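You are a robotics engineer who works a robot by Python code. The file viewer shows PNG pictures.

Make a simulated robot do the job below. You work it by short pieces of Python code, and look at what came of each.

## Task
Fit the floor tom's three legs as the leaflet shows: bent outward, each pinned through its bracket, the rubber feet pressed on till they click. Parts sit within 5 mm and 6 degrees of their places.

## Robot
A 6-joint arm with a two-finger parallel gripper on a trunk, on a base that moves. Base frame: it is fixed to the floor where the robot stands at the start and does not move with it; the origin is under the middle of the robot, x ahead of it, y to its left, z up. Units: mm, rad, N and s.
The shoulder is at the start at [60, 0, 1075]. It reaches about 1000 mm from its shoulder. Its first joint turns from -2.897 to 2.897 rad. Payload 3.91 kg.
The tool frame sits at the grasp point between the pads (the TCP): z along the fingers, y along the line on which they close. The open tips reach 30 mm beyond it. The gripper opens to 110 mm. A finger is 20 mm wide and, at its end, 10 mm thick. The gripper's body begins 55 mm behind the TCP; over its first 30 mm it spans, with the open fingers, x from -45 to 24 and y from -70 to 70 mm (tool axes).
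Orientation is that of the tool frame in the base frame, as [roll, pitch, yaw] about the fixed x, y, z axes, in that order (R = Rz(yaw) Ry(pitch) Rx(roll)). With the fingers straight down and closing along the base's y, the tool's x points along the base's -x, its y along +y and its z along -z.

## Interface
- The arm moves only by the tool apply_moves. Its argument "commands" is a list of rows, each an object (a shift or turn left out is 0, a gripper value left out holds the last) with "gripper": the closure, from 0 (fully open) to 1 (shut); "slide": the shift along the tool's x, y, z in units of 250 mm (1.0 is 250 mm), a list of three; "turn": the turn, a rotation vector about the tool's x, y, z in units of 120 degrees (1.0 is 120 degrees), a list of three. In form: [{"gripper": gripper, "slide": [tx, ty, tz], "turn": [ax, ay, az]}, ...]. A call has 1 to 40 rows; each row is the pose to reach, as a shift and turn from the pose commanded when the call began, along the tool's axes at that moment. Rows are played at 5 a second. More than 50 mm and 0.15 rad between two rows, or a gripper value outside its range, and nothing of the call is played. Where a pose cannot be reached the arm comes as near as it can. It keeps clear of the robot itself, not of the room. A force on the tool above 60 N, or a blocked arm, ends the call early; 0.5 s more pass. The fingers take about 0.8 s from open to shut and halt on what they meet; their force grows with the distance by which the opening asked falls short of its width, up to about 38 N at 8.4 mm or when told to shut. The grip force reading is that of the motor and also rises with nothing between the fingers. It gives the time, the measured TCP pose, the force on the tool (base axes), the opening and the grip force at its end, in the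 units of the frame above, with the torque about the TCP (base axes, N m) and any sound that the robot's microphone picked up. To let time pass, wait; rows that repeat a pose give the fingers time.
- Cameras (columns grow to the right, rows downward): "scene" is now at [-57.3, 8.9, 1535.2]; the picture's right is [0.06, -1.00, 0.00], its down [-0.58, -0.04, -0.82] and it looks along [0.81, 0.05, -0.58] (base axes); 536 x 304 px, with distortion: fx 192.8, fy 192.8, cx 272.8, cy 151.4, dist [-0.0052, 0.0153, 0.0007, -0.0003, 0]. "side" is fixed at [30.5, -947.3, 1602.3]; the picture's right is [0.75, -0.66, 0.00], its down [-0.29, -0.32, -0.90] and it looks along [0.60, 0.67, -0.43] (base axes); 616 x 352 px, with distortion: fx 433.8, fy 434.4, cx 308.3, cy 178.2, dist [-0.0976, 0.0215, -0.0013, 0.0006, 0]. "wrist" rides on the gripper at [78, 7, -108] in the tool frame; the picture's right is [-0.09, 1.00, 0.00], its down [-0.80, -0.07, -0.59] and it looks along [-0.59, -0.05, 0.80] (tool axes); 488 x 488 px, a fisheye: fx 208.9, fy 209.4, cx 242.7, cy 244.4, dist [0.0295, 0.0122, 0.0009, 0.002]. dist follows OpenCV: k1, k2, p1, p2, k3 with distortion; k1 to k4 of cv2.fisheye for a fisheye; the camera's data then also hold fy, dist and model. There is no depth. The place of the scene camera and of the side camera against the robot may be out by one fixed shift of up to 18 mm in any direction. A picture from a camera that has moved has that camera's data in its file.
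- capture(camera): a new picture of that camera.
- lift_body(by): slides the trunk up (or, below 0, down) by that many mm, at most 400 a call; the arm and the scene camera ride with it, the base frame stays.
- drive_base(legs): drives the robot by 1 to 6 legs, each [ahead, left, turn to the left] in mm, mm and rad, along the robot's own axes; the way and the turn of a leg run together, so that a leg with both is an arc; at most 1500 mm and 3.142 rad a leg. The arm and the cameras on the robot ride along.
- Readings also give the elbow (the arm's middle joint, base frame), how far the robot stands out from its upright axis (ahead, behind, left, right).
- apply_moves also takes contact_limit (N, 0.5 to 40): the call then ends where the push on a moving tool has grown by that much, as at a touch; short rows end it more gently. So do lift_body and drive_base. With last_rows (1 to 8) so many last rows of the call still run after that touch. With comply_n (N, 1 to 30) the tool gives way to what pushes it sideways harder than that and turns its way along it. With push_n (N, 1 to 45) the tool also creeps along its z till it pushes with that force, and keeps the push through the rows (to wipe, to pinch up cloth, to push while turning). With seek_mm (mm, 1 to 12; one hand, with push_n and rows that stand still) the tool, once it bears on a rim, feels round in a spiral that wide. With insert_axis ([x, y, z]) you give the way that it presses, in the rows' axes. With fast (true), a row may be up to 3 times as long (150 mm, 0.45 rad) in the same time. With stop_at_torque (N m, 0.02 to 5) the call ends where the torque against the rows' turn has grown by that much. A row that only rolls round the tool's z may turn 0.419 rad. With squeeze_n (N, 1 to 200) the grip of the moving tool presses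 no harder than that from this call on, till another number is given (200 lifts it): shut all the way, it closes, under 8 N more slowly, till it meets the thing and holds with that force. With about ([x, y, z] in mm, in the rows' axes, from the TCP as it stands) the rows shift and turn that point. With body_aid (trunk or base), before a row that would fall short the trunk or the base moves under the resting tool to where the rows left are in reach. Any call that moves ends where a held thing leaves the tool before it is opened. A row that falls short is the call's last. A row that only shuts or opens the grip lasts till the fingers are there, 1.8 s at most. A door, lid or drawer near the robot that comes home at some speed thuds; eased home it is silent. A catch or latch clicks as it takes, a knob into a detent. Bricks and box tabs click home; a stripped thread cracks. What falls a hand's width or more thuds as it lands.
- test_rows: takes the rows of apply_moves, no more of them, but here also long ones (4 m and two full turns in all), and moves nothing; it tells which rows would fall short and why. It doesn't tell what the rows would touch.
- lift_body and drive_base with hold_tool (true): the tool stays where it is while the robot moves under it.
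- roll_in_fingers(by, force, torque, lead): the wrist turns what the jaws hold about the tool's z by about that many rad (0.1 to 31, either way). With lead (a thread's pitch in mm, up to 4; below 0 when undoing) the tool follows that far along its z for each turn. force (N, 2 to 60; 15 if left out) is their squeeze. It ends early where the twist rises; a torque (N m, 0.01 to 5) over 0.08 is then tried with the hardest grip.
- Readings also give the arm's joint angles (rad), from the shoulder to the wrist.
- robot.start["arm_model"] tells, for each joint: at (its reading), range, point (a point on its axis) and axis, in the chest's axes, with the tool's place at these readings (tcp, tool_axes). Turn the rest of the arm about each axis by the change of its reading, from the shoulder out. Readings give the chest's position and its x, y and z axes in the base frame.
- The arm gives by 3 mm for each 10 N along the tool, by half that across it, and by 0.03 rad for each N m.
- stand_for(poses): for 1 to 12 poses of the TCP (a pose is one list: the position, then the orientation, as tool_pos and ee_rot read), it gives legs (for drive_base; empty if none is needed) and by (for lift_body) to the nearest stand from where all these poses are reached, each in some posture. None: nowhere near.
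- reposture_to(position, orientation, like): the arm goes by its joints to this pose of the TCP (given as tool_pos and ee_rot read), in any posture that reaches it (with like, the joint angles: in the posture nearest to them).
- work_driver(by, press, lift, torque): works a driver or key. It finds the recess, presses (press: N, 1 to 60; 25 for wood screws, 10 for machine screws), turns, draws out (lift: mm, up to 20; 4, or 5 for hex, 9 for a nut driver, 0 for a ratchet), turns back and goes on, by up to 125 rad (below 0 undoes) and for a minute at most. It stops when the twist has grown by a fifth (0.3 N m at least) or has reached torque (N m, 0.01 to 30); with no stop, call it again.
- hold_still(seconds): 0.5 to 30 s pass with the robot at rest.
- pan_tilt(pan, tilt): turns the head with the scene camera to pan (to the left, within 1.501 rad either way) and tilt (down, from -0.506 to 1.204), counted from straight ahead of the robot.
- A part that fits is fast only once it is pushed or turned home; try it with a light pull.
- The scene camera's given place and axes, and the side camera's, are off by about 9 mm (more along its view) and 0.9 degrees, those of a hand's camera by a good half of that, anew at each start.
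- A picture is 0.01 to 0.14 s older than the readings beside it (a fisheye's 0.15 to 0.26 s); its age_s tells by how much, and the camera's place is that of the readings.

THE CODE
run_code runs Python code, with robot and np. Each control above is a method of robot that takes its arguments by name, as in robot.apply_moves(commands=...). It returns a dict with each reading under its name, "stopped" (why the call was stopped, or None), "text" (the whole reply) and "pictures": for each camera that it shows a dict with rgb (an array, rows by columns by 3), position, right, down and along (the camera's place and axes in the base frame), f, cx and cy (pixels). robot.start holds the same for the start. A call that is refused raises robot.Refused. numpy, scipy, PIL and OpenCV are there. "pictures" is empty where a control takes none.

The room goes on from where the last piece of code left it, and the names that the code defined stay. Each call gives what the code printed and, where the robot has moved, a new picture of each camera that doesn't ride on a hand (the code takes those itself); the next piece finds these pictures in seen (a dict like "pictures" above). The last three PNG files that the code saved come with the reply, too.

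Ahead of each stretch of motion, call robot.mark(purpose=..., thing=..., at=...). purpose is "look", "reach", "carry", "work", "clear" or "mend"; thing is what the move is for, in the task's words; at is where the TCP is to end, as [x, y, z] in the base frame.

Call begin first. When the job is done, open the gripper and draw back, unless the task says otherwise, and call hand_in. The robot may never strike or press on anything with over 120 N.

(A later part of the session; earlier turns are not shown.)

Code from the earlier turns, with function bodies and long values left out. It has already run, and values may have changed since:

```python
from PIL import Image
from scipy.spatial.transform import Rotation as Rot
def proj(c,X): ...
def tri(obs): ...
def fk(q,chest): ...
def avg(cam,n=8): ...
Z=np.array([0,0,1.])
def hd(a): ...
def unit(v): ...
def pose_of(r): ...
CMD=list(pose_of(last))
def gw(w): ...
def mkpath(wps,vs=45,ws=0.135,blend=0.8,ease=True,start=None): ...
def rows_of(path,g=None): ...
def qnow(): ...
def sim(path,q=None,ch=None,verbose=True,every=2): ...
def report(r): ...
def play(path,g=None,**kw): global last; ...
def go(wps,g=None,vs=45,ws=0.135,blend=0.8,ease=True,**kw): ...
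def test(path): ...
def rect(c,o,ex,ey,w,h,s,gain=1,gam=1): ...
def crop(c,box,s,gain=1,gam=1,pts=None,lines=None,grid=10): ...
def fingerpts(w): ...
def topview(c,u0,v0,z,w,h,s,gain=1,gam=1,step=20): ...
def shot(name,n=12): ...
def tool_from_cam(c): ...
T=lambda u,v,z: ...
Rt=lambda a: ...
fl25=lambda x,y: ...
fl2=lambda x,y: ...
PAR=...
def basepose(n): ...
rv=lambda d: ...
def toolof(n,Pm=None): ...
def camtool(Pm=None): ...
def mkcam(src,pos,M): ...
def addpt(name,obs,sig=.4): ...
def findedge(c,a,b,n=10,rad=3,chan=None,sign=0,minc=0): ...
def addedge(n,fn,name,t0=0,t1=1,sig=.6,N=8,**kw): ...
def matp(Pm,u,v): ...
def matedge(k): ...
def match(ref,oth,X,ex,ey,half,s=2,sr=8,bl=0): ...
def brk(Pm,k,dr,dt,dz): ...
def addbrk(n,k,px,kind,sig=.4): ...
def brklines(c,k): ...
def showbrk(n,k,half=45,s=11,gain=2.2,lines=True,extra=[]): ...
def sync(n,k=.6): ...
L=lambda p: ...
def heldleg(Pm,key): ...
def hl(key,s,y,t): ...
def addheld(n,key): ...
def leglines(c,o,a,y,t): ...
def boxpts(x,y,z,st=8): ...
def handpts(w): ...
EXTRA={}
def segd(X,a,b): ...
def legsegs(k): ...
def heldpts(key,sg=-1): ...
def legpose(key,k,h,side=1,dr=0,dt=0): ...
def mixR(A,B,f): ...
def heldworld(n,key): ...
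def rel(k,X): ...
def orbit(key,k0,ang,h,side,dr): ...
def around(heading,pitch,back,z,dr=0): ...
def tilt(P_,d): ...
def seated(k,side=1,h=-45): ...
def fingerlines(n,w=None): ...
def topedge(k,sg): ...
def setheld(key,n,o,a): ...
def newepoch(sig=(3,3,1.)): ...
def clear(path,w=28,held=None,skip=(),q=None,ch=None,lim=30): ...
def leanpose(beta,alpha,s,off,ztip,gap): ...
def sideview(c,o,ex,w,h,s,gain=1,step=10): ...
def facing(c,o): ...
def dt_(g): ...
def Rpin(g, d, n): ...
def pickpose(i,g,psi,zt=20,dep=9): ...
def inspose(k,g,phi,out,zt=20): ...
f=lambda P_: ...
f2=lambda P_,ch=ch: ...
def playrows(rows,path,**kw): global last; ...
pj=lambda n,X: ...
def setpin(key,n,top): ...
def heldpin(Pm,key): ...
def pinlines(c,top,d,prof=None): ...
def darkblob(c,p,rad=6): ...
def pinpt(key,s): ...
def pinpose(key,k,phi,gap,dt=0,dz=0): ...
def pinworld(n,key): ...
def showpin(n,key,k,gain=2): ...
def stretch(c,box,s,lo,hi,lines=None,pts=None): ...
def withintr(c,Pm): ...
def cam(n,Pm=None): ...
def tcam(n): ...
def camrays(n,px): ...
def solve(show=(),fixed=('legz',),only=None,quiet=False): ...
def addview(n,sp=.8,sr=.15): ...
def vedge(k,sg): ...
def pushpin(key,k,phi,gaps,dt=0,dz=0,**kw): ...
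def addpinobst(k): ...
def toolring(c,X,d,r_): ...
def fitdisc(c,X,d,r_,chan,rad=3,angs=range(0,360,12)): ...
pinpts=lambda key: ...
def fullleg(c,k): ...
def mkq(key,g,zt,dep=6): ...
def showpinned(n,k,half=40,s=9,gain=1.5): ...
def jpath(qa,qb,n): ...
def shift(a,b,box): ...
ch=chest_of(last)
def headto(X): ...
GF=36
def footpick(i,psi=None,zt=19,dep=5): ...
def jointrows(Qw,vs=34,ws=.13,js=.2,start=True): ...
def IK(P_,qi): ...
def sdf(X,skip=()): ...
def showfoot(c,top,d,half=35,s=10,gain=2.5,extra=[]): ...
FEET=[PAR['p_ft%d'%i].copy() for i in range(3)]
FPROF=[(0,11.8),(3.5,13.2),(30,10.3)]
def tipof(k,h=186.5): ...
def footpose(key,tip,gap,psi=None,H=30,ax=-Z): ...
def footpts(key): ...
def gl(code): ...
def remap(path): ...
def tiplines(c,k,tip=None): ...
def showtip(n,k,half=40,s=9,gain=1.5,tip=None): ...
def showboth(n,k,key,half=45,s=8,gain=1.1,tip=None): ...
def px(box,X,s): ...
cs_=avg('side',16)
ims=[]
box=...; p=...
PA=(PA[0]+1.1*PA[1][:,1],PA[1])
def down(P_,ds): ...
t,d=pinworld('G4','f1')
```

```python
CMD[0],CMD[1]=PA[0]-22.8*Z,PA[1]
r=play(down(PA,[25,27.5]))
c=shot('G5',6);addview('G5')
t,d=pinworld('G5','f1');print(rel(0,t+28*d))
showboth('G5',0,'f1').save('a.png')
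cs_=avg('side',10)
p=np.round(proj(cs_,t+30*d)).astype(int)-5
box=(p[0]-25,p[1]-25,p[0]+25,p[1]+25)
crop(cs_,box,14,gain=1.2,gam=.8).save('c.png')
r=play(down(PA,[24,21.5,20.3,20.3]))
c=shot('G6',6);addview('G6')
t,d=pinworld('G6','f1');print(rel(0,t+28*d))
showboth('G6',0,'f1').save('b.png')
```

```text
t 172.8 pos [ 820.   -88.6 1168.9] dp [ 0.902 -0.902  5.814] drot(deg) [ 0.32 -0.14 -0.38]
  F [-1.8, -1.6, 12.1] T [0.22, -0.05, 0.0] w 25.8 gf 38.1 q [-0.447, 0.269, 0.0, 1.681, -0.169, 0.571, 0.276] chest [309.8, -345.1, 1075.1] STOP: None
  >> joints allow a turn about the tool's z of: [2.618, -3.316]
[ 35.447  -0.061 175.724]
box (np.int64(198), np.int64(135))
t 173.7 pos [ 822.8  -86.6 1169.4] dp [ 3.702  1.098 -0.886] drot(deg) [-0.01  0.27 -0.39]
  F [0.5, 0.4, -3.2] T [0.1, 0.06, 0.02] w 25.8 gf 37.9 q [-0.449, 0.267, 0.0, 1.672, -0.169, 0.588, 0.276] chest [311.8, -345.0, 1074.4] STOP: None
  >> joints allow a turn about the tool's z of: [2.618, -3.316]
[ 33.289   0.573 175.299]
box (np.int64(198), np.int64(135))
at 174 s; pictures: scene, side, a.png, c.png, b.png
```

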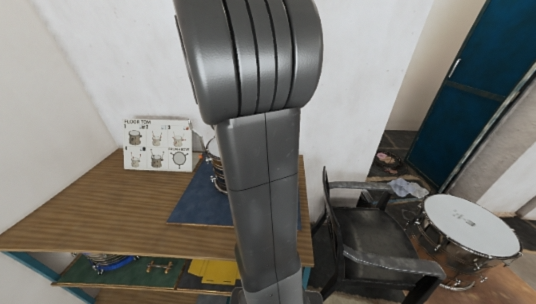

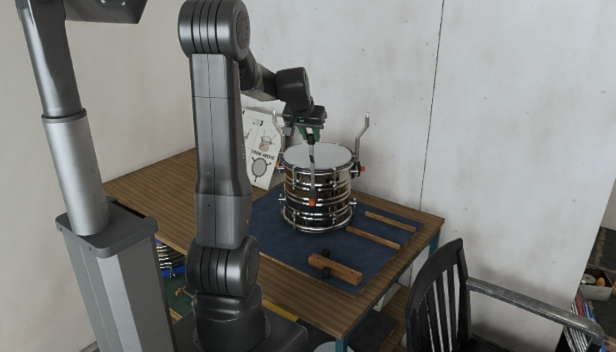

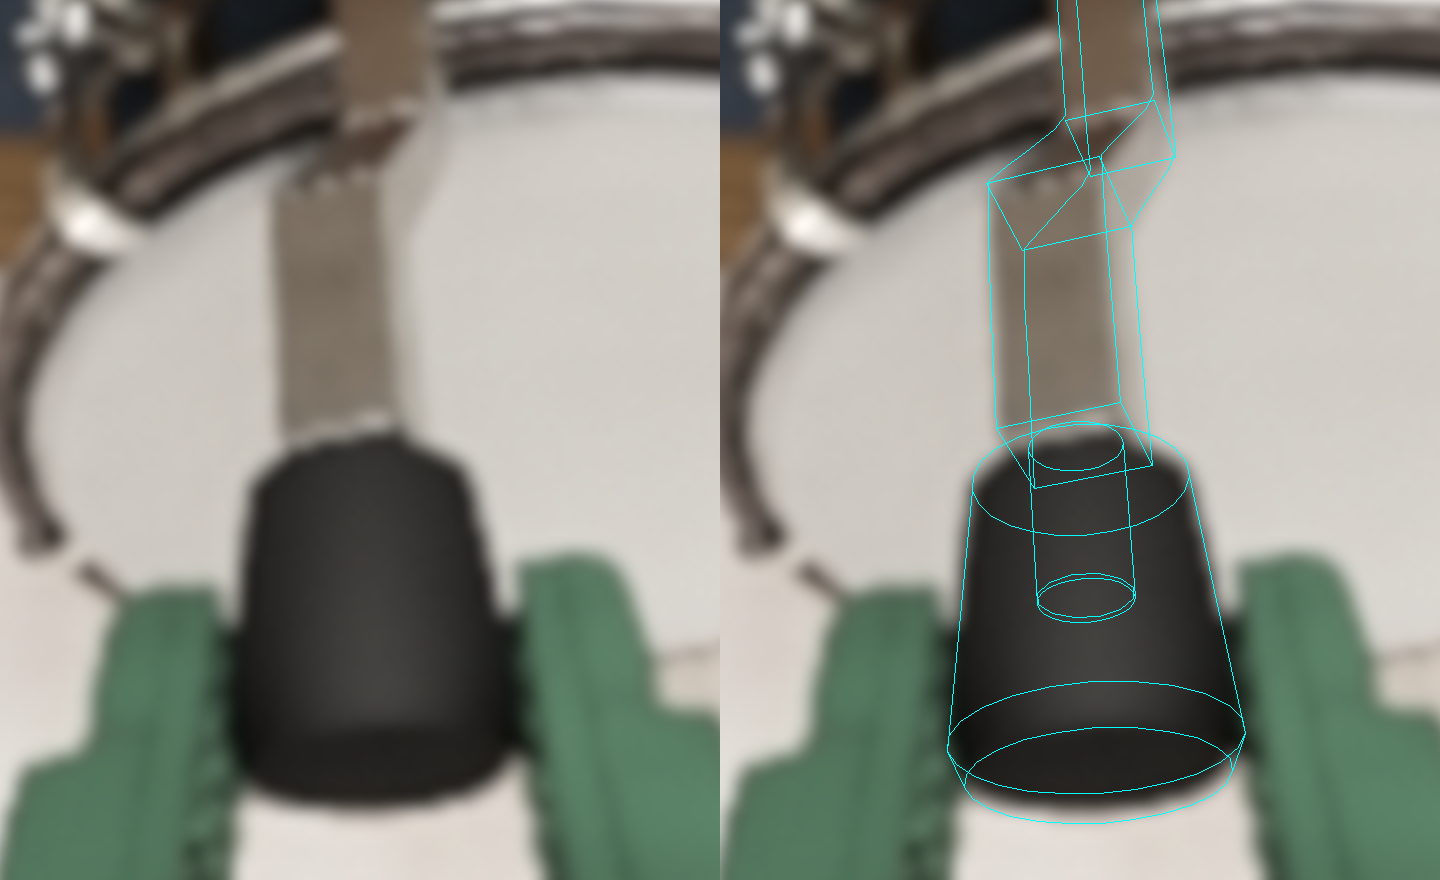

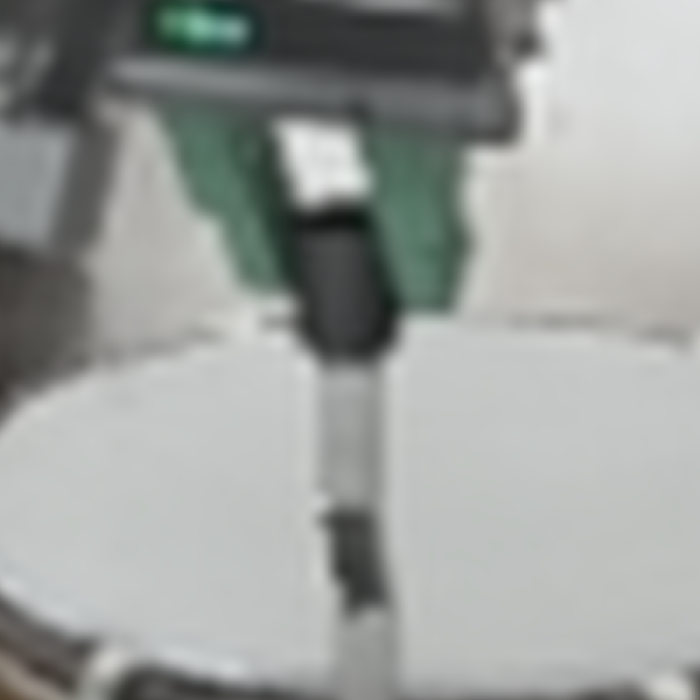

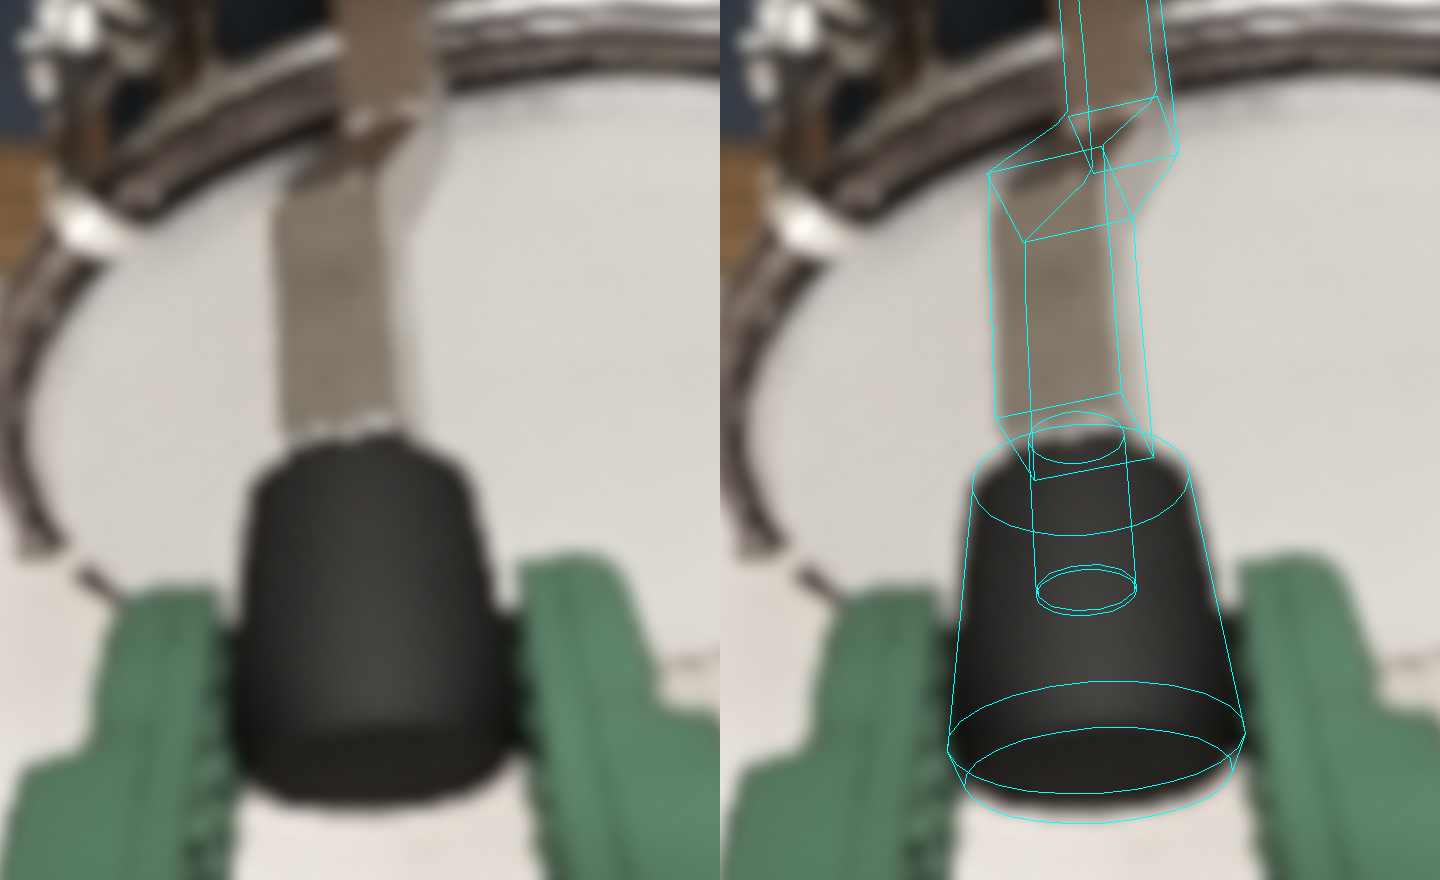

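```python
print(EXTRA['foot0'],EXTRA['pinin0'])
EXTRA['footon0']=(brk(PAR,0,36,0,180),brk(PAR,0,36,0,195),14)
Pk=footpick(0,zt=17,dep=4.5)
Pre=(Pk[0]+32*Z-10*Pk[1][:,2],Pk[1])
qs=qnow();ps_,Rs_=fk(qs,ch)[:2]
bk=unit(Rs_[:,2]*[1,1,0])
qa=IK((ps_-32*bk+14*Z,Rs_),qs)
qe=IK(Pre,[-.3,.95,2,.2,-.45,0]);print(qe)
qb=(qa*.85+qe*.15);qb[0]=-.33
path,Qp=jointrows([qs,qa,qb,qe])
for (p,R),q in zip(path,Qp): print(p.round(0),(R@heldpin(PAR,'f1')[1]).round(2),q.round(2))
clear(path+[Pk],40)
```

```text
(array([ 809.123, -168.789,  790.751]), array([ 809.123, -168.789,  803.751]), 14) (array([843.454, -70.408, 934.926]), array([832.82 , -79.514, 934.926]), 11)
[-0.338  0.863  2.003  0.32  -0.363 -0.149]
[ 812.  -94. 1178.] [-0.  0. -1.] [-0.46  0.23  1.69 -0.17  0.6   0.28]
[ 796. -107. 1181.] [-0.01  0.   -1.  ] [-0.46  0.18  1.73 -0.17  0.62  0.29]
[ 811. -127. 1161.] [-0.02  0.01 -1.  ] [-0.4   0.22  1.75 -0.15  0.57  0.27]
[ 827. -144. 1140.] [-0.03  0.03 -1.  ] [-0.34  0.26  1.76 -0.12  0.5   0.24]
[ 833. -141. 1110.] [-0.03  0.04 -1.  ] [-0.33  0.32  1.78 -0.08  0.42  0.2 ]
[ 834. -135. 1078.] [-0.04  0.06 -1.  ] [-0.33  0.38  1.81 -0.03  0.34  0.16]
[ 834. -132. 1046.] [-0.05  0.07 -1.  ] [-0.33  0.44  1.83  0.01  0.25  0.12]
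[ 832. -131. 1014.] [-0.05  0.08 -1.  ] [-0.33  0.5   1.86  0.06  0.16  0.08]
[ 829. -133.  983.] [-0.05  0.08 -1.  ] [-0.33  0.57  1.89  0.11  0.06  0.04]
[ 824. -137.  952.] [-0.04  0.08 -1.  ] [-0.33  0.64  1.91  0.15 -0.04 -0.  ]
[ 817. -145.  922.] [-0.03  0.06 -1.  ] [-0.33  0.7   1.94  0.2  -0.13 -0.05]
[ 808. -157.  893.] [-0.02  0.04 -1.  ] [-0.34  0.77  1.97  0.26 -0.24 -0.09]
[ 800. -167.  871.] [-0.01  0.02 -1.  ] [-0.34  0.83  1.99  0.3  -0.32 -0.13]
[ 795. -174.  860.] [-0. -0. -1.] [-0.34  0.86  2.    0.32 -0.36 -0.15]
rows 15 ikerr 0.0 maxstep 0.22 qend [-0.33  0.99  1.97  0.25 -0.45 -0.08] min|q5| 0.01 margin [2.41 1.07 0.65 2.49 1.39 2.72]
   {('fing', 'leg0'): (1.4, 2), ('fing', 'footon0'): (-5.3, 2), ('body', 'footon0'): (-3.6, 5), ('body', 'leg0'): (1.5, 6), ('fing', 'brk0'): (25.5, 8), ('fing', 'pinin0'): (7.9, 9), ('fing', 'foot0'): (5.9, 14), ('fing', 'block10'): (9.1, 14), ('fing', 'table'): (8.8, 14), ('fing', 'block-10'): (25.1, 14)}
at 174 s; pictures: none, as the robot has not moved
```

```python
def Rat(X): return Rpin(GF,-Z,hd(headto(np.array(X,float))+180))
qa=IK((ps_-22*bk+30*Z,Rs_),qs)
Xb=np.array([812,-185,1175.]);qb=IK((Xb,Rat(Xb)),qa)
qc=qb*.45+qe*.55;qc[0]=-.23
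path,Qp=jointrows([qs,qa,qb,qc,qe],vs=40)
for (p,R),q in zip(path,Qp): print(p.round(0),(R@heldpin(PAR,'f1')[1]).round(2),q.round(2))
clear(path,42,lim=45)
```

```text
[ 813.  -94. 1184.] [-0.01 -0.   -1.  ] [-0.46  0.23  1.67 -0.16  0.63  0.27]
[ 806. -112. 1201.] [ 0.    0.01 -1.  ] [-0.44  0.17  1.69 -0.17  0.66  0.28]
[ 810. -150. 1190.] [-0.  0. -1.] [-0.37  0.16  1.74 -0.19  0.63  0.3 ]
[ 812. -186. 1174.] [ 0.  0. -1.] [-0.3   0.15  1.8  -0.2   0.58  0.32]
[ 821. -190. 1137.] [-0.    0.03 -1.  ] [-0.27  0.21  1.84 -0.16  0.46  0.28]
[ 830. -187. 1098.] [-0.02  0.05 -1.  ] [-0.25  0.3   1.86 -0.1   0.35  0.22]
[ 837. -184. 1058.] [-0.03  0.07 -1.  ] [-0.24  0.39  1.88 -0.03  0.25  0.17]
[ 840. -183. 1019.] [-0.04  0.08 -1.  ] [-0.23  0.47  1.89  0.03  0.15  0.11]
[ 838. -184.  980.] [-0.04  0.08 -1.  ] [-0.23  0.56  1.92  0.1   0.04  0.05]
[ 831. -183.  940.] [-0.03  0.08 -1.  ] [-0.25  0.65  1.94  0.17 -0.09 -0.01]
[ 818. -180.  903.] [-0.02  0.05 -1.  ] [-0.28  0.74  1.97  0.23 -0.21 -0.07]
[ 804. -176.  875.] [-0.01  0.02 -1.  ] [-0.31  0.82  1.99  0.29 -0.31 -0.12]
[ 795. -174.  860.] [-0. -0. -1.] [-0.34  0.86  2.    0.32 -0.36 -0.15]
rows 13 ikerr 0.0 maxstep 0.14 qend [-0.33  0.86  2.    0.31 -0.36 -0.15] min|q5| 0.05 margin [2.41 1.19 0.65 2.55 1.34 2.69]
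   {('fing', 'leg0'): (17.7, 0), ('fing', 'footon0'): (6.5, 0), ('body', 'footon0'): (24.3, 6), ('body', 'leg0'): (29.5, 7), ('fing', 'foot0'): (20.0, 12), ('fing', 'block-10'): (43.8, 12), ('fing', 'block10'): (30.0, 12)}
at 174 s; pictures: none, as the robot has not moved
```

```python
qa=IK((ps_-24*bk+36*Z,Rs_),qs)
path,Qp=jointrows([qs,qa,qb,qc,qe],vs=38)
robot.mark(purpose='clear',thing='first rubber foot',at=[float(x) for x in ps_-24*bk+36*Z])
r=play(down(PA,[22]),g=gw(42))
robot.mark(purpose='reach',thing='second rubber foot',at=[float(x) for x in Pk[0]])
r=play(remap(path))
c=shot('H1');addview('H1')
Image.fromarray(np.clip(c['rgb'],0,255).astype('uint8')).resize((976,976)).save('b.png')
showfoot(cam('H1'),FEET[0],-Z,half=35,s=10).save('a.png')
```

```text
t 174.4 pos [ 822.3  -86.4 1169.2] dp [3.202 1.298 0.614] drot(deg) [ 0.01 -0.18 -0.36]
  F [0.8, 0.1, -0.1] T [-0.03, -0.03, 0.02] w 41.6 gf 0.1 q [-0.45, 0.267, 0.0, 1.679, -0.18, 0.576, 0.286] chest [311.5, -345.2, 1074.6] STOP: None
  >> joints allow a turn about the tool's z of: [2.618, -3.316]
t 177.7 pos [ 791.6 -173.9  858.7] dp [ 1.765 -0.011 -1.558] drot(deg) [-0.28  0.1  -0.5 ]
  F [0.0, 0.0, 0.2] T [0.0, -0.03, 0.02] w 41.6 gf 0.1 q [-0.339, 0.866, 0.0, 2.0, 0.339, -0.356, -0.166] chest [312.1, -345.0, 1074.6] STOP: None
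  >> joints allow a turn about the tool's z of: [3.142, -2.793]
box (np.int64(205), np.int64(142))
at 178 s; pictures: scene, side, b.png, a.png
```

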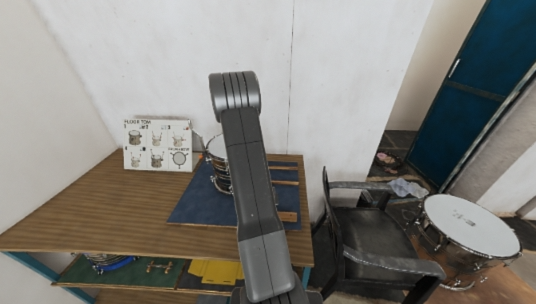

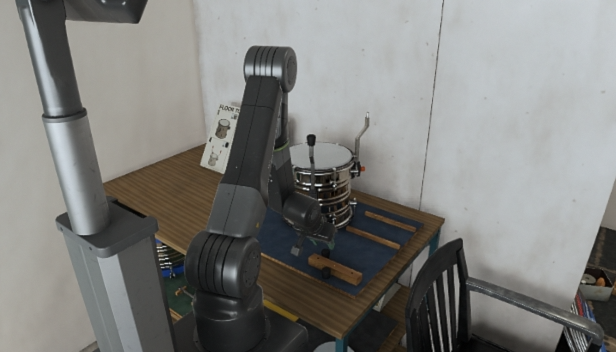

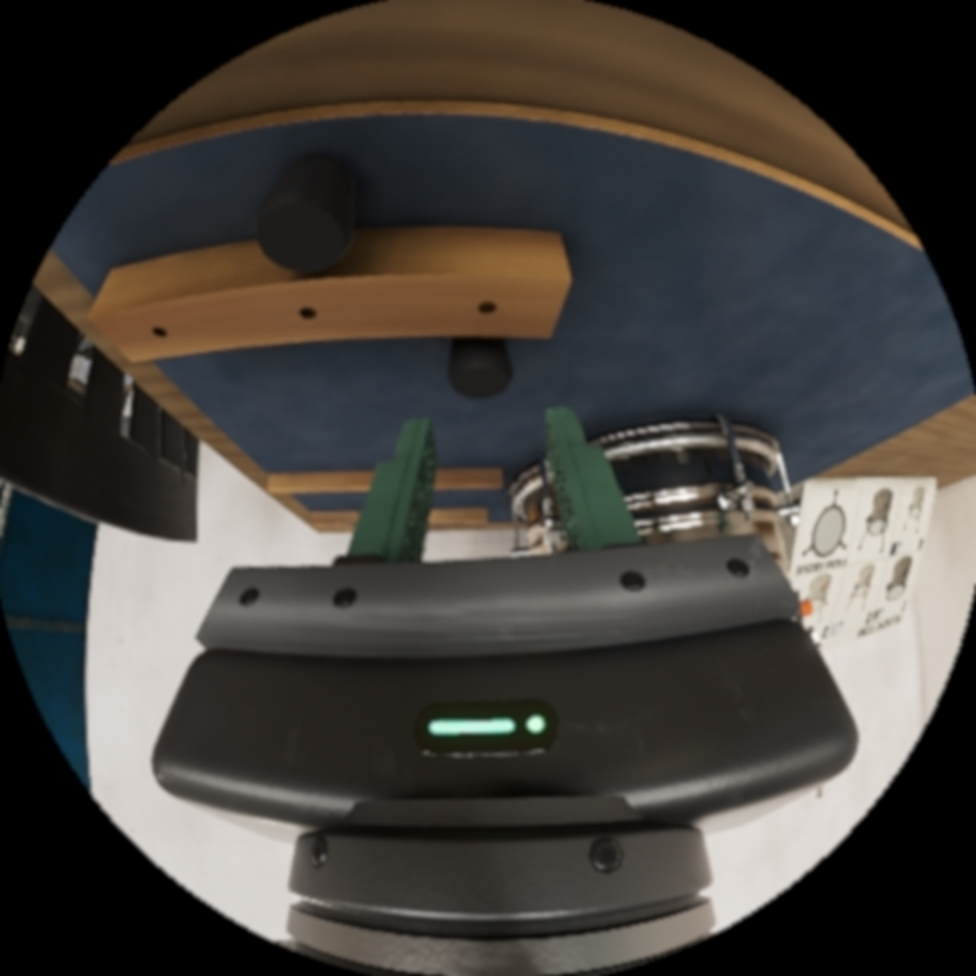

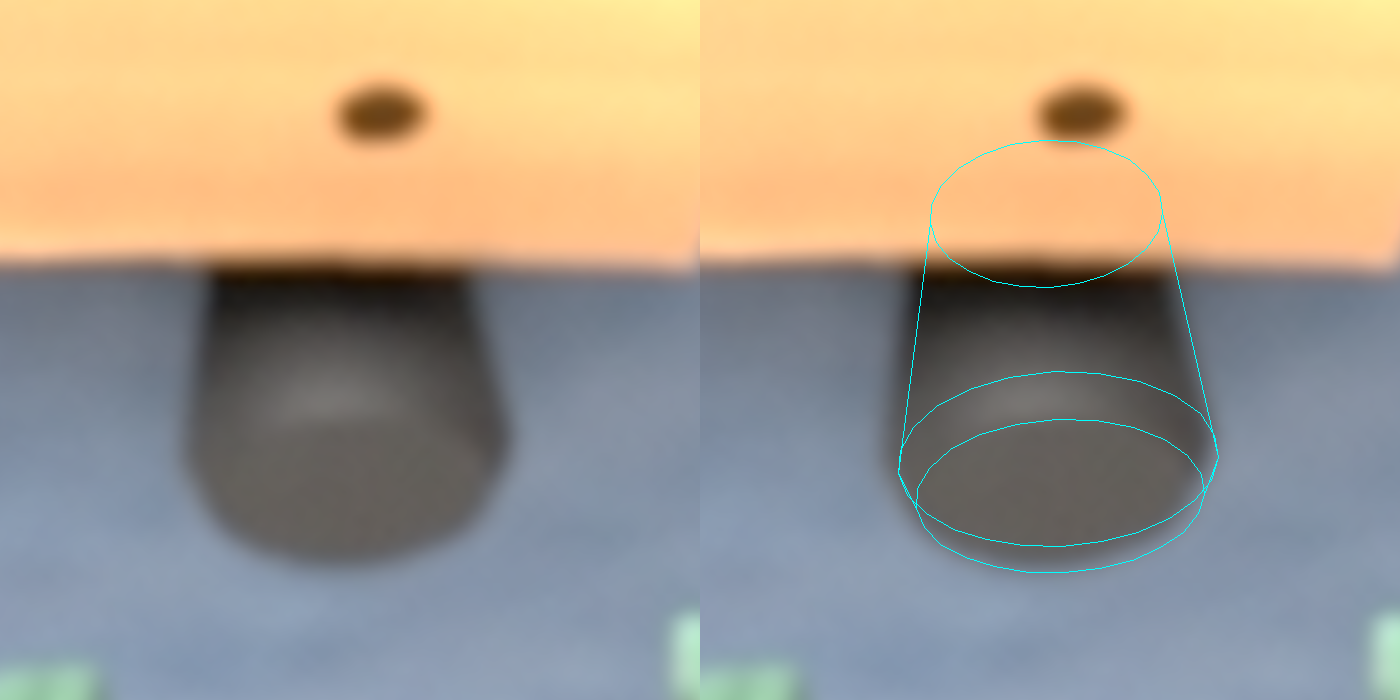

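```python
sync('H1',.8)
Pk=(Pk[0]-.9*Pk[1][:,1]-.4*Z,Pk[1])
r=go([Pk],vs=25)
c=shot('H2');addview('H2')
t,d=pinworld('H2','f1');print(t-FEET[0])
showfoot(cam('H2'),t,d,half=35,s=10).save('a.png')
t,d=pinworld('F3','f1')
showfoot(cam('F3'),t,d,half=35,s=10).save('b.png')
```

```text
sync [ 1.6  0.6 -1.4] [-0.32  0.16 -0.49]
t 179.0 pos [ 800.3 -174.3  821.6] dp [-0.095 -1.106  2.066] drot(deg) [ 0.21 -0.08  0.01]
  F [-0.1, 0.0, -0.1] T [0.02, 0.02, 0.0] w 41.6 gf 0.1 q [-0.325, 0.99, 0.0, 1.974, 0.234, -0.457, -0.066] chest [312.1, -345.0, 1074.6] STOP: None
  >> joints allow a turn about the tool's z of: [2.967, -2.967]
[ 0.273 -2.259  1.329]
box (np.int64(209), np.int64(178))
box (np.int64(209), np.int64(178))
at 179 s; pictures: scene, side, a.png, b.png
```

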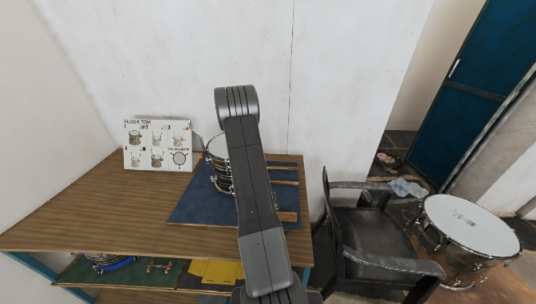

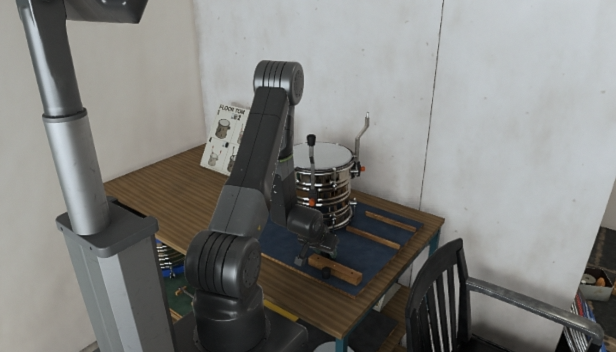

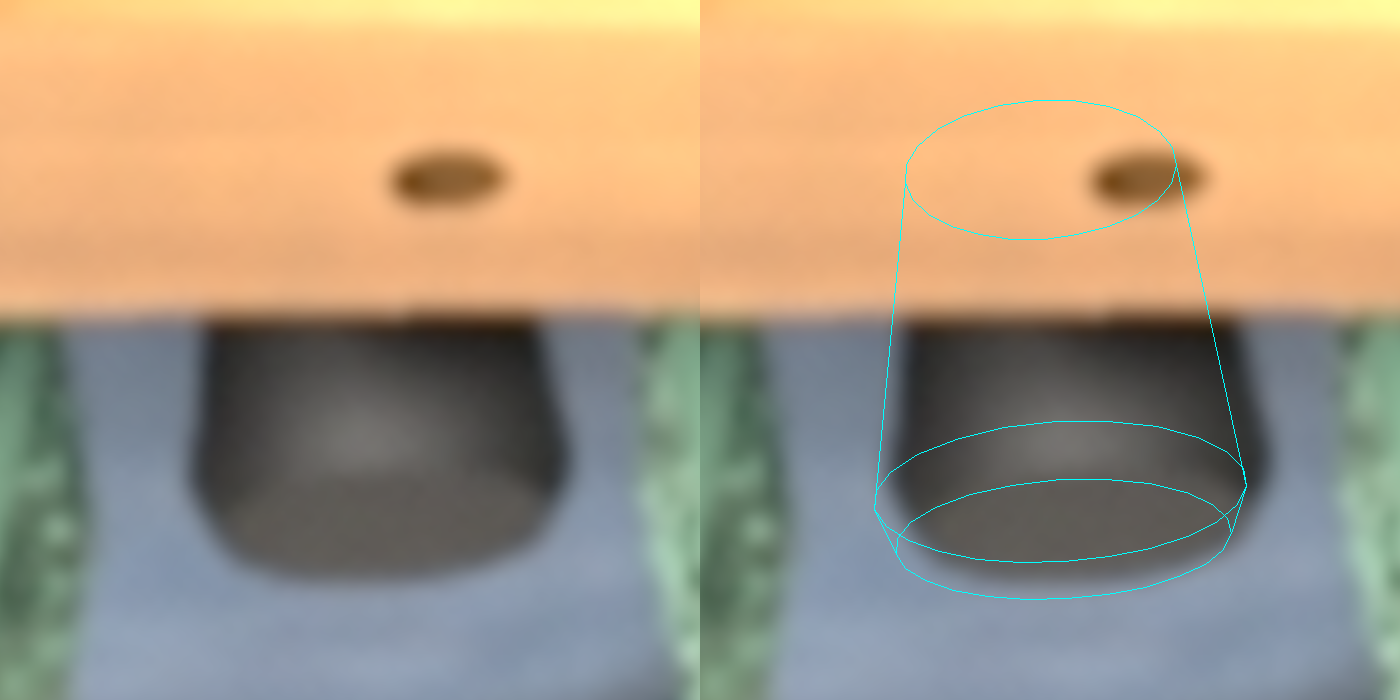

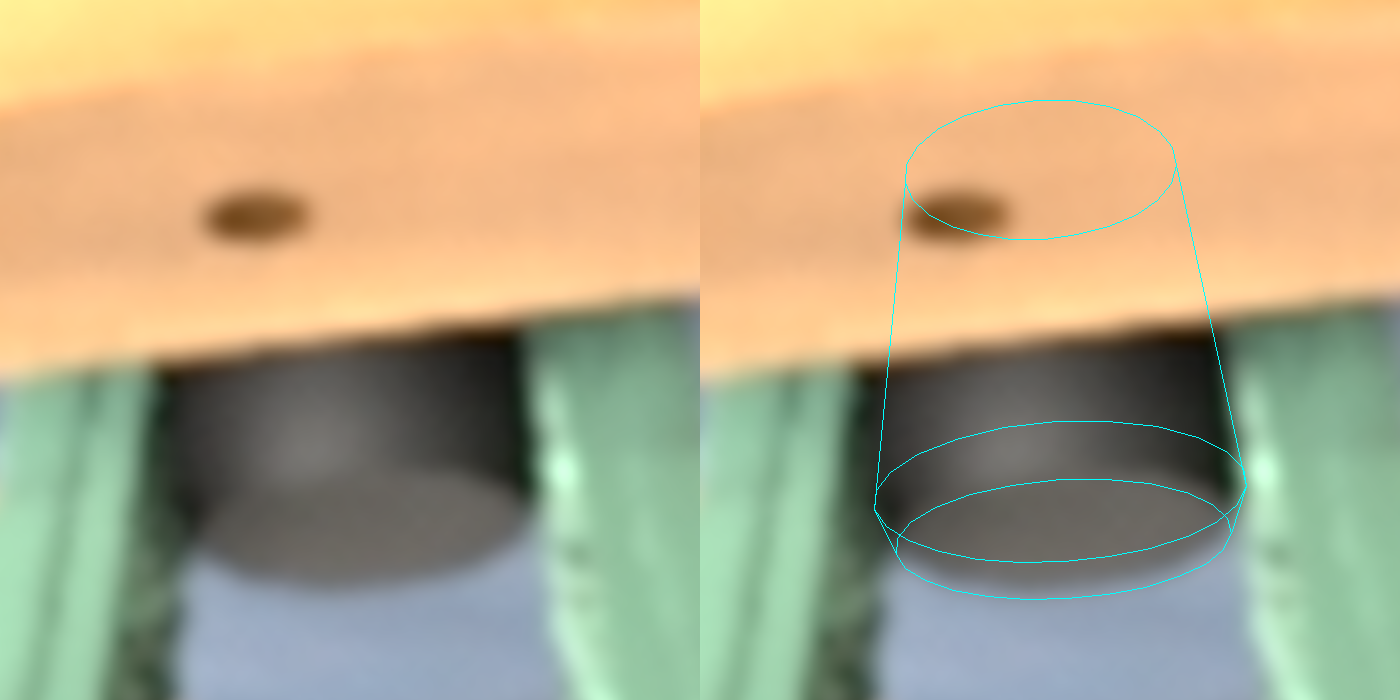

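```python
Pk=(Pk[0]+1.4*Pk[1][:,1]-.3*Z,Pk[1])
r=play([Pk,Pk],g=1.0)
c=shot('H3');addview('H3')
setpin('f0','H3',FEET[0])
t,d=pinworld('H3','f1')
showfoot(cam('H3'),t,d,half=35,s=10).save('a.png')
EXTRA.pop('foot0',None)
PB=footpose('f1',tipof(1),10,H=29)
qs=qnow();ps_,Rs_=fk(qs,ch)[:2]
qB=IK(PB,[-0.26,1.01,0.47,-0.07,1.03,0.11]);print(qB)
PMid=(PB[0]+12*Z-65*PB[1][:,1]-15*hd(20),Rot.from_rotvec(-0.03*Z).as_matrix()@PB[1]);qM=IK(PMid,qB);print(qM)
qa=IK((ps_+35*Z+5*hd(20),Rs_),qs)
qb=np.array([-.2,.55,1.87,.08,.1,.05])
Xc=np.array([970,-150,1160.]);qc=IK((Xc,Rat(Xc)),qM);print(qc)
path,Qp=jointrows([qs,qa,qb,qc,qM],vs=38)
for (p,R),q in zip(path,Qp): print(p.round(0),(R@heldpin(PAR,'f1')[1]).round(2),q.round(2))
clear(path+[PB]+down(PB,[15,32]),26,held=footpts('f1'),lim=50)
test(remap(path)+[PB]+down(PB,[15,32]))
```

```text
t 180.0 pos [ 800.2 -171.3  819.4] dp [0.302 0.585 0.166] drot(deg) [ 0.13 -0.42 -0.01]
  F [0.4, 0.5, 3.2] T [-0.01, -0.03, -0.03] w 25.8 gf 37.8 q [-0.332, 0.995, 0.0, 1.974, 0.243, -0.469, -0.068] chest [312.1, -345.0, 1074.6] STOP: None
  >> joints allow a turn about the tool's z of: [2.967, -2.967]
top [-2.693 -0.829 12.956] d [0.594 0.    0.805]
box (np.int64(209), np.int64(178))
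[-0.263  1.018  0.383 -0.063  1.113  0.102]
[-0.176  0.971  0.432 -0.026  1.108  0.04 ]
[-0.217  0.514  1.358 -0.129  0.647  0.207]
[ 805. -174.  836.] [ 0.01 -0.   -1.  ] [-0.33  0.94  1.97  0.28 -0.42 -0.11]
[ 809. -171.  866.] [ 0.    0.02 -1.  ] [-0.32  0.85  1.97  0.3  -0.33 -0.14]
[ 821. -172.  902.] [-0.    0.05 -1.  ] [-0.29  0.76  1.96  0.26 -0.23 -0.1 ]
[ 835. -179.  936.] [ 0.    0.08 -1.  ] [-0.26  0.67  1.94  0.21 -0.13 -0.06]
[ 847. -188.  971.] [-0.    0.09 -1.  ] [-0.22  0.6   1.91  0.15 -0.03 -0.  ]
[ 858. -191.  999.] [-0.06  0.06 -1.  ] [-0.2   0.54  1.84  0.06  0.16  0.07]
[ 882. -181. 1026.] [-0.08  0.04 -1.  ] [-0.2   0.53  1.74 -0.01  0.3   0.12]
[ 905. -172. 1054.] [-0.07  0.02 -1.  ] [-0.21  0.52  1.65 -0.05  0.39  0.15]
[ 927. -164. 1086.] [-0.05  0.01 -1.  ] [-0.21  0.52  1.56 -0.09  0.48  0.18]
[ 946. -158. 1116.] [-0.03 -0.   -1.  ] [-0.21  0.52  1.48 -0.11  0.56  0.19]
[ 965. -152. 1150.] [-0.01 -0.   -1.  ] [-0.22  0.51  1.39 -0.13  0.63  0.21]
[ 982. -146. 1183.] [ 0.02  0.01 -1.  ] [-0.22  0.52  1.29 -0.13  0.69  0.21]
[1000. -140. 1215.] [ 0.03  0.01 -1.  ] [-0.22  0.53  1.19 -0.13  0.77  0.21]
[1022. -133. 1243.] [ 0.04  0.01 -1.  ] [-0.21  0.57  1.05 -0.13  0.86  0.2 ]
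[1053. -123. 1262.] [ 0.04  0.01 -1.  ] [-0.21  0.65  0.87 -0.12  0.96  0.18]
[1089. -112. 1256.] [ 0.02  0.   -1.  ] [-0.2   0.75  0.7  -0.09  1.04  0.15]
[1119. -102. 1237.] [ 0.01 -0.   -1.  ] [-0.19  0.86  0.56 -0.07  1.09  0.1 ]
[1140.  -95. 1215.] [ 0. -0. -1.] [-0.18  0.93  0.47 -0.04  1.1   0.06]
[1150.  -92. 1204.] [-0. -0. -1.] [-0.18  0.97  0.43 -0.03  1.11  0.04]
rows 22 ikerr 0.0 maxstep 0.21 qend [-0.26  1.03  0.46 -0.06  1.03  0.1 ] min|q5| 0.04 margin [2.54 1.03 0.33 2.57 0.89 2.8 ]
   {('fing', 'table'): (25.2, 0), ('fing', 'block-10'): (38.3, 0), ('fing', 'block10'): (23.0, 0), ('held', 'table'): (16.2, 0), ('held', 'block-10'): (38.2, 0), ('held', 'block10'): (19.0, 0), ('body', 'pinin0'): (40.2, 1), ('body', 'leg0'): (28.9, 8), ('body', 'footon0'): (22.6, 8), ('wrist', 'footon0'): (47.8, 7), ('fing', 'leg1'): (5.0, 21), ('held', 'leg1'): (2.3, 21)}
every row is in reach
at 180 s; pictures: scene, side, a.png
```

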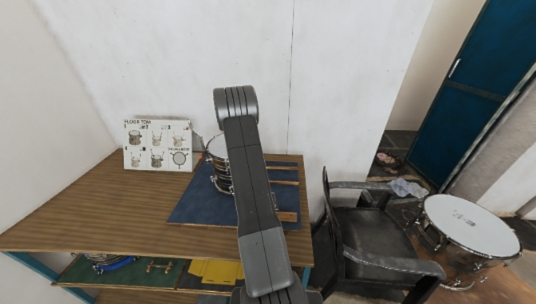

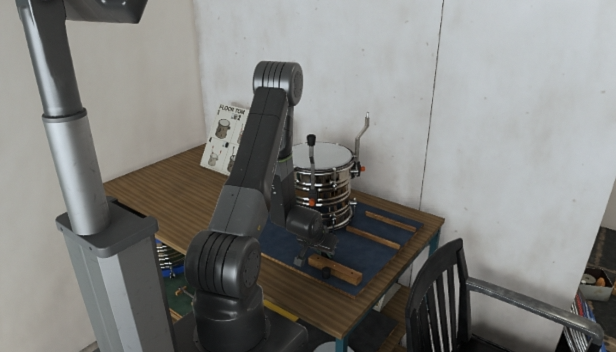

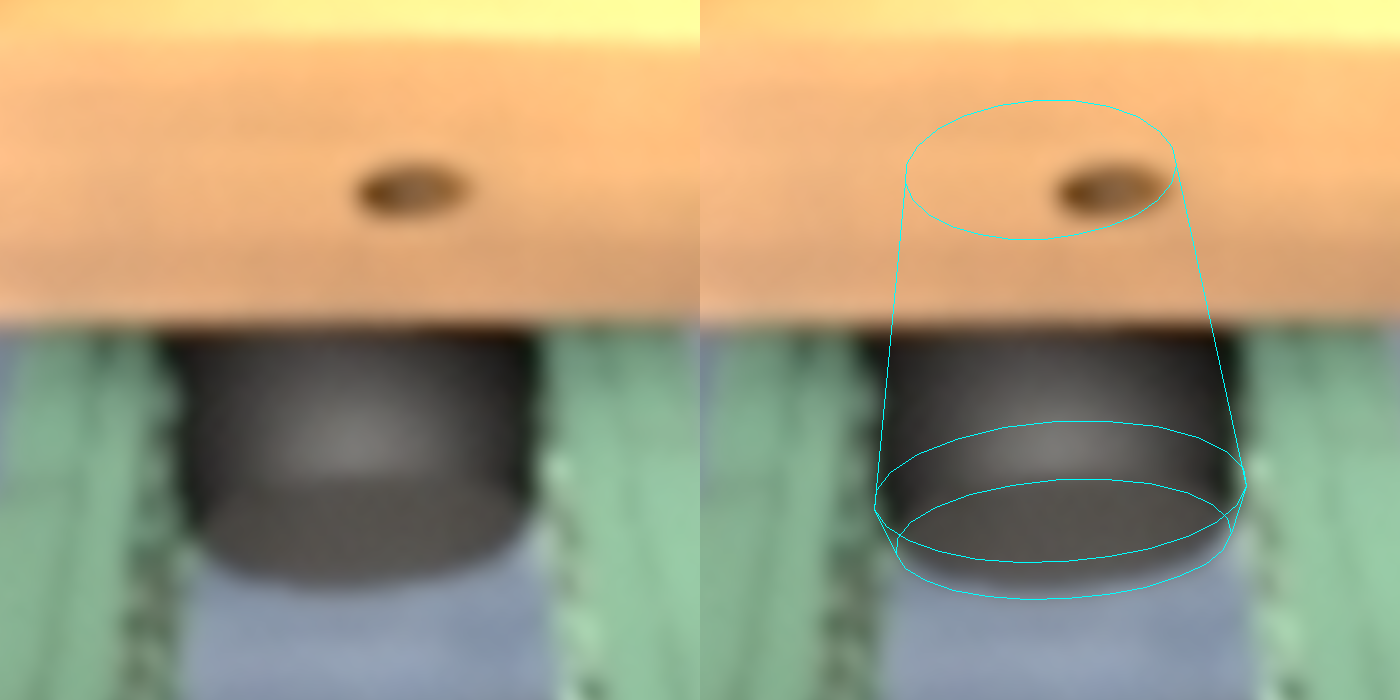

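```python
PAR['f0']=(PAR['f0']+PAR['f1'])/2
PB=footpose('f0',tipof(1),13,H=29);qB=IK(PB,qB)
qb=np.array([-.18,.55,1.87,.08,.1,.05])
Wq=[qs,qa,qb];qq=qc
for X in [(925,-188,1085),(990,-160,1155),(1050,-118,1195),(1100,-72,1208),(1128,-41,1207)]:
    X=np.array(X,float);qq=IK((X,Rat(X)),qq);Wq.append(qq)
path,Qp=jointrows(Wq+[qB],vs=38)
print(np.array([p for p,R in path]).round(0).tolist())
clear(path,26,held=footpts('f0'),lim=50)
sync('H3',.6)
path=remap(path);e_=PB[0]-path[-1][0];print(e_)
dR=Rot.from_matrix(PB[1]@path[-1][1].T).as_rotvec()
path=[(p+e_*(i+1)/len(path),Rot.from_rotvec(dR*(i+1)/len(path)).as_matrix()@R) for i,(p,R) in enumerate(path)]
robot.mark(purpose='carry',thing='second rubber foot',at=[float(x) for x in PB[0]-26*Z])
r=play(path)
c=shot('I1');addview('I1')
showboth('I1',1,'f0').save('a.png')
def showside(n,k,key,off=(-6,-4.6)):
    cs_=avg('side',16);t,d=pinworld(n,key);p=np.round(proj(cs_,t+35*d)+off).astype(int);box=(p[0]-20,p[1]-22,p[0]+20,p[1]+25)
    return Image.fromarray(np.hstack([np.array(crop(cs_,box,17,gain=1.1,gam=1,lines=l)) for l in(None,[np.array(x)+off for x in tiplines(cs_,k)+pinlines(cs_,t,d,FPROF)])]))
showside('I1',1,'f0').save('c.png')
Image.fromarray(np.clip(c['rgb'],0,255).astype('uint8')).resize((976,976)).save('b.png')
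```

```text
[[805.0, -174.0, 836.0], [809.0, -171.0, 866.0], [822.0, -176.0, 901.0], [835.0, -186.0, 935.0], [849.0, -198.0, 968.0], [863.0, -200.0, 1003.0], [886.0, -195.0, 1033.0], [908.0, -191.0, 1062.0], [931.0, -187.0, 1092.0], [955.0, -178.0, 1119.0], [980.0, -165.0, 1144.0], [1005.0, -152.0, 1169.0], [1032.0, -132.0, 1186.0], [1059.0, -110.0, 1199.0], [1087.0, -85.0, 1206.0], [1113.0, -59.0, 1210.0], [1132.0, -37.0, 1204.0], [1140.0, -26.0, 1194.0]]
rows 18 ikerr 0.0 maxstep 0.2 qend [-0.26  1.02  0.37 -0.06  1.12  0.1 ] min|q5| 0.04 margin [2.54 1.04 0.33 2.57 0.89 2.69]
   {('fing', 'table'): (25.3, 0), ('fing', 'block-10'): (38.4, 0), ('fing', 'block10'): (23.1, 0), ('held', 'table'): (16.5, 0), ('held', 'block-10'): (38.4, 0), ('held', 'block10'): (19.1, 0), ('body', 'pinin0'): (40.2, 1), ('body', 'leg0'): (45.2, 8), ('body', 'footon0'): (39.0, 8), ('fing', 'leg1'): (20.5, 17), ('held', 'leg1'): (11.5, 17)}
sync [0.  0.4 0.3] [ 0.13 -0.41 -0.08]
[ 2.178 -4.298  0.573]
t 183.6 pos [ 933.2 -189.  1092.2] dp [-206.856 -162.727 -102.216] drot(deg) [ 1.02  0.55 -6.46]
  F [-0.6, -0.5, 0.1] T [0.01, 0.07, 0.01] w 25.8 gf 38.0 q [-0.168, 0.503, 0.0, 1.592, -0.124, 0.421, 0.215] chest [312.5, -344.6, 1073.2] STOP: None
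  >> out of reach, approached as far as the arm can: row 10 (row 10: joint 4 at its end (1 is at the shoulder); short by 38.0 mm and 0.017 rad)
  >> joints allow a turn about the tool's z of: [2.793, -3.142]
box (np.int64(198), np.int64(135))
at 184 s; pictures: scene, side, a.png, c.png, b.png
```

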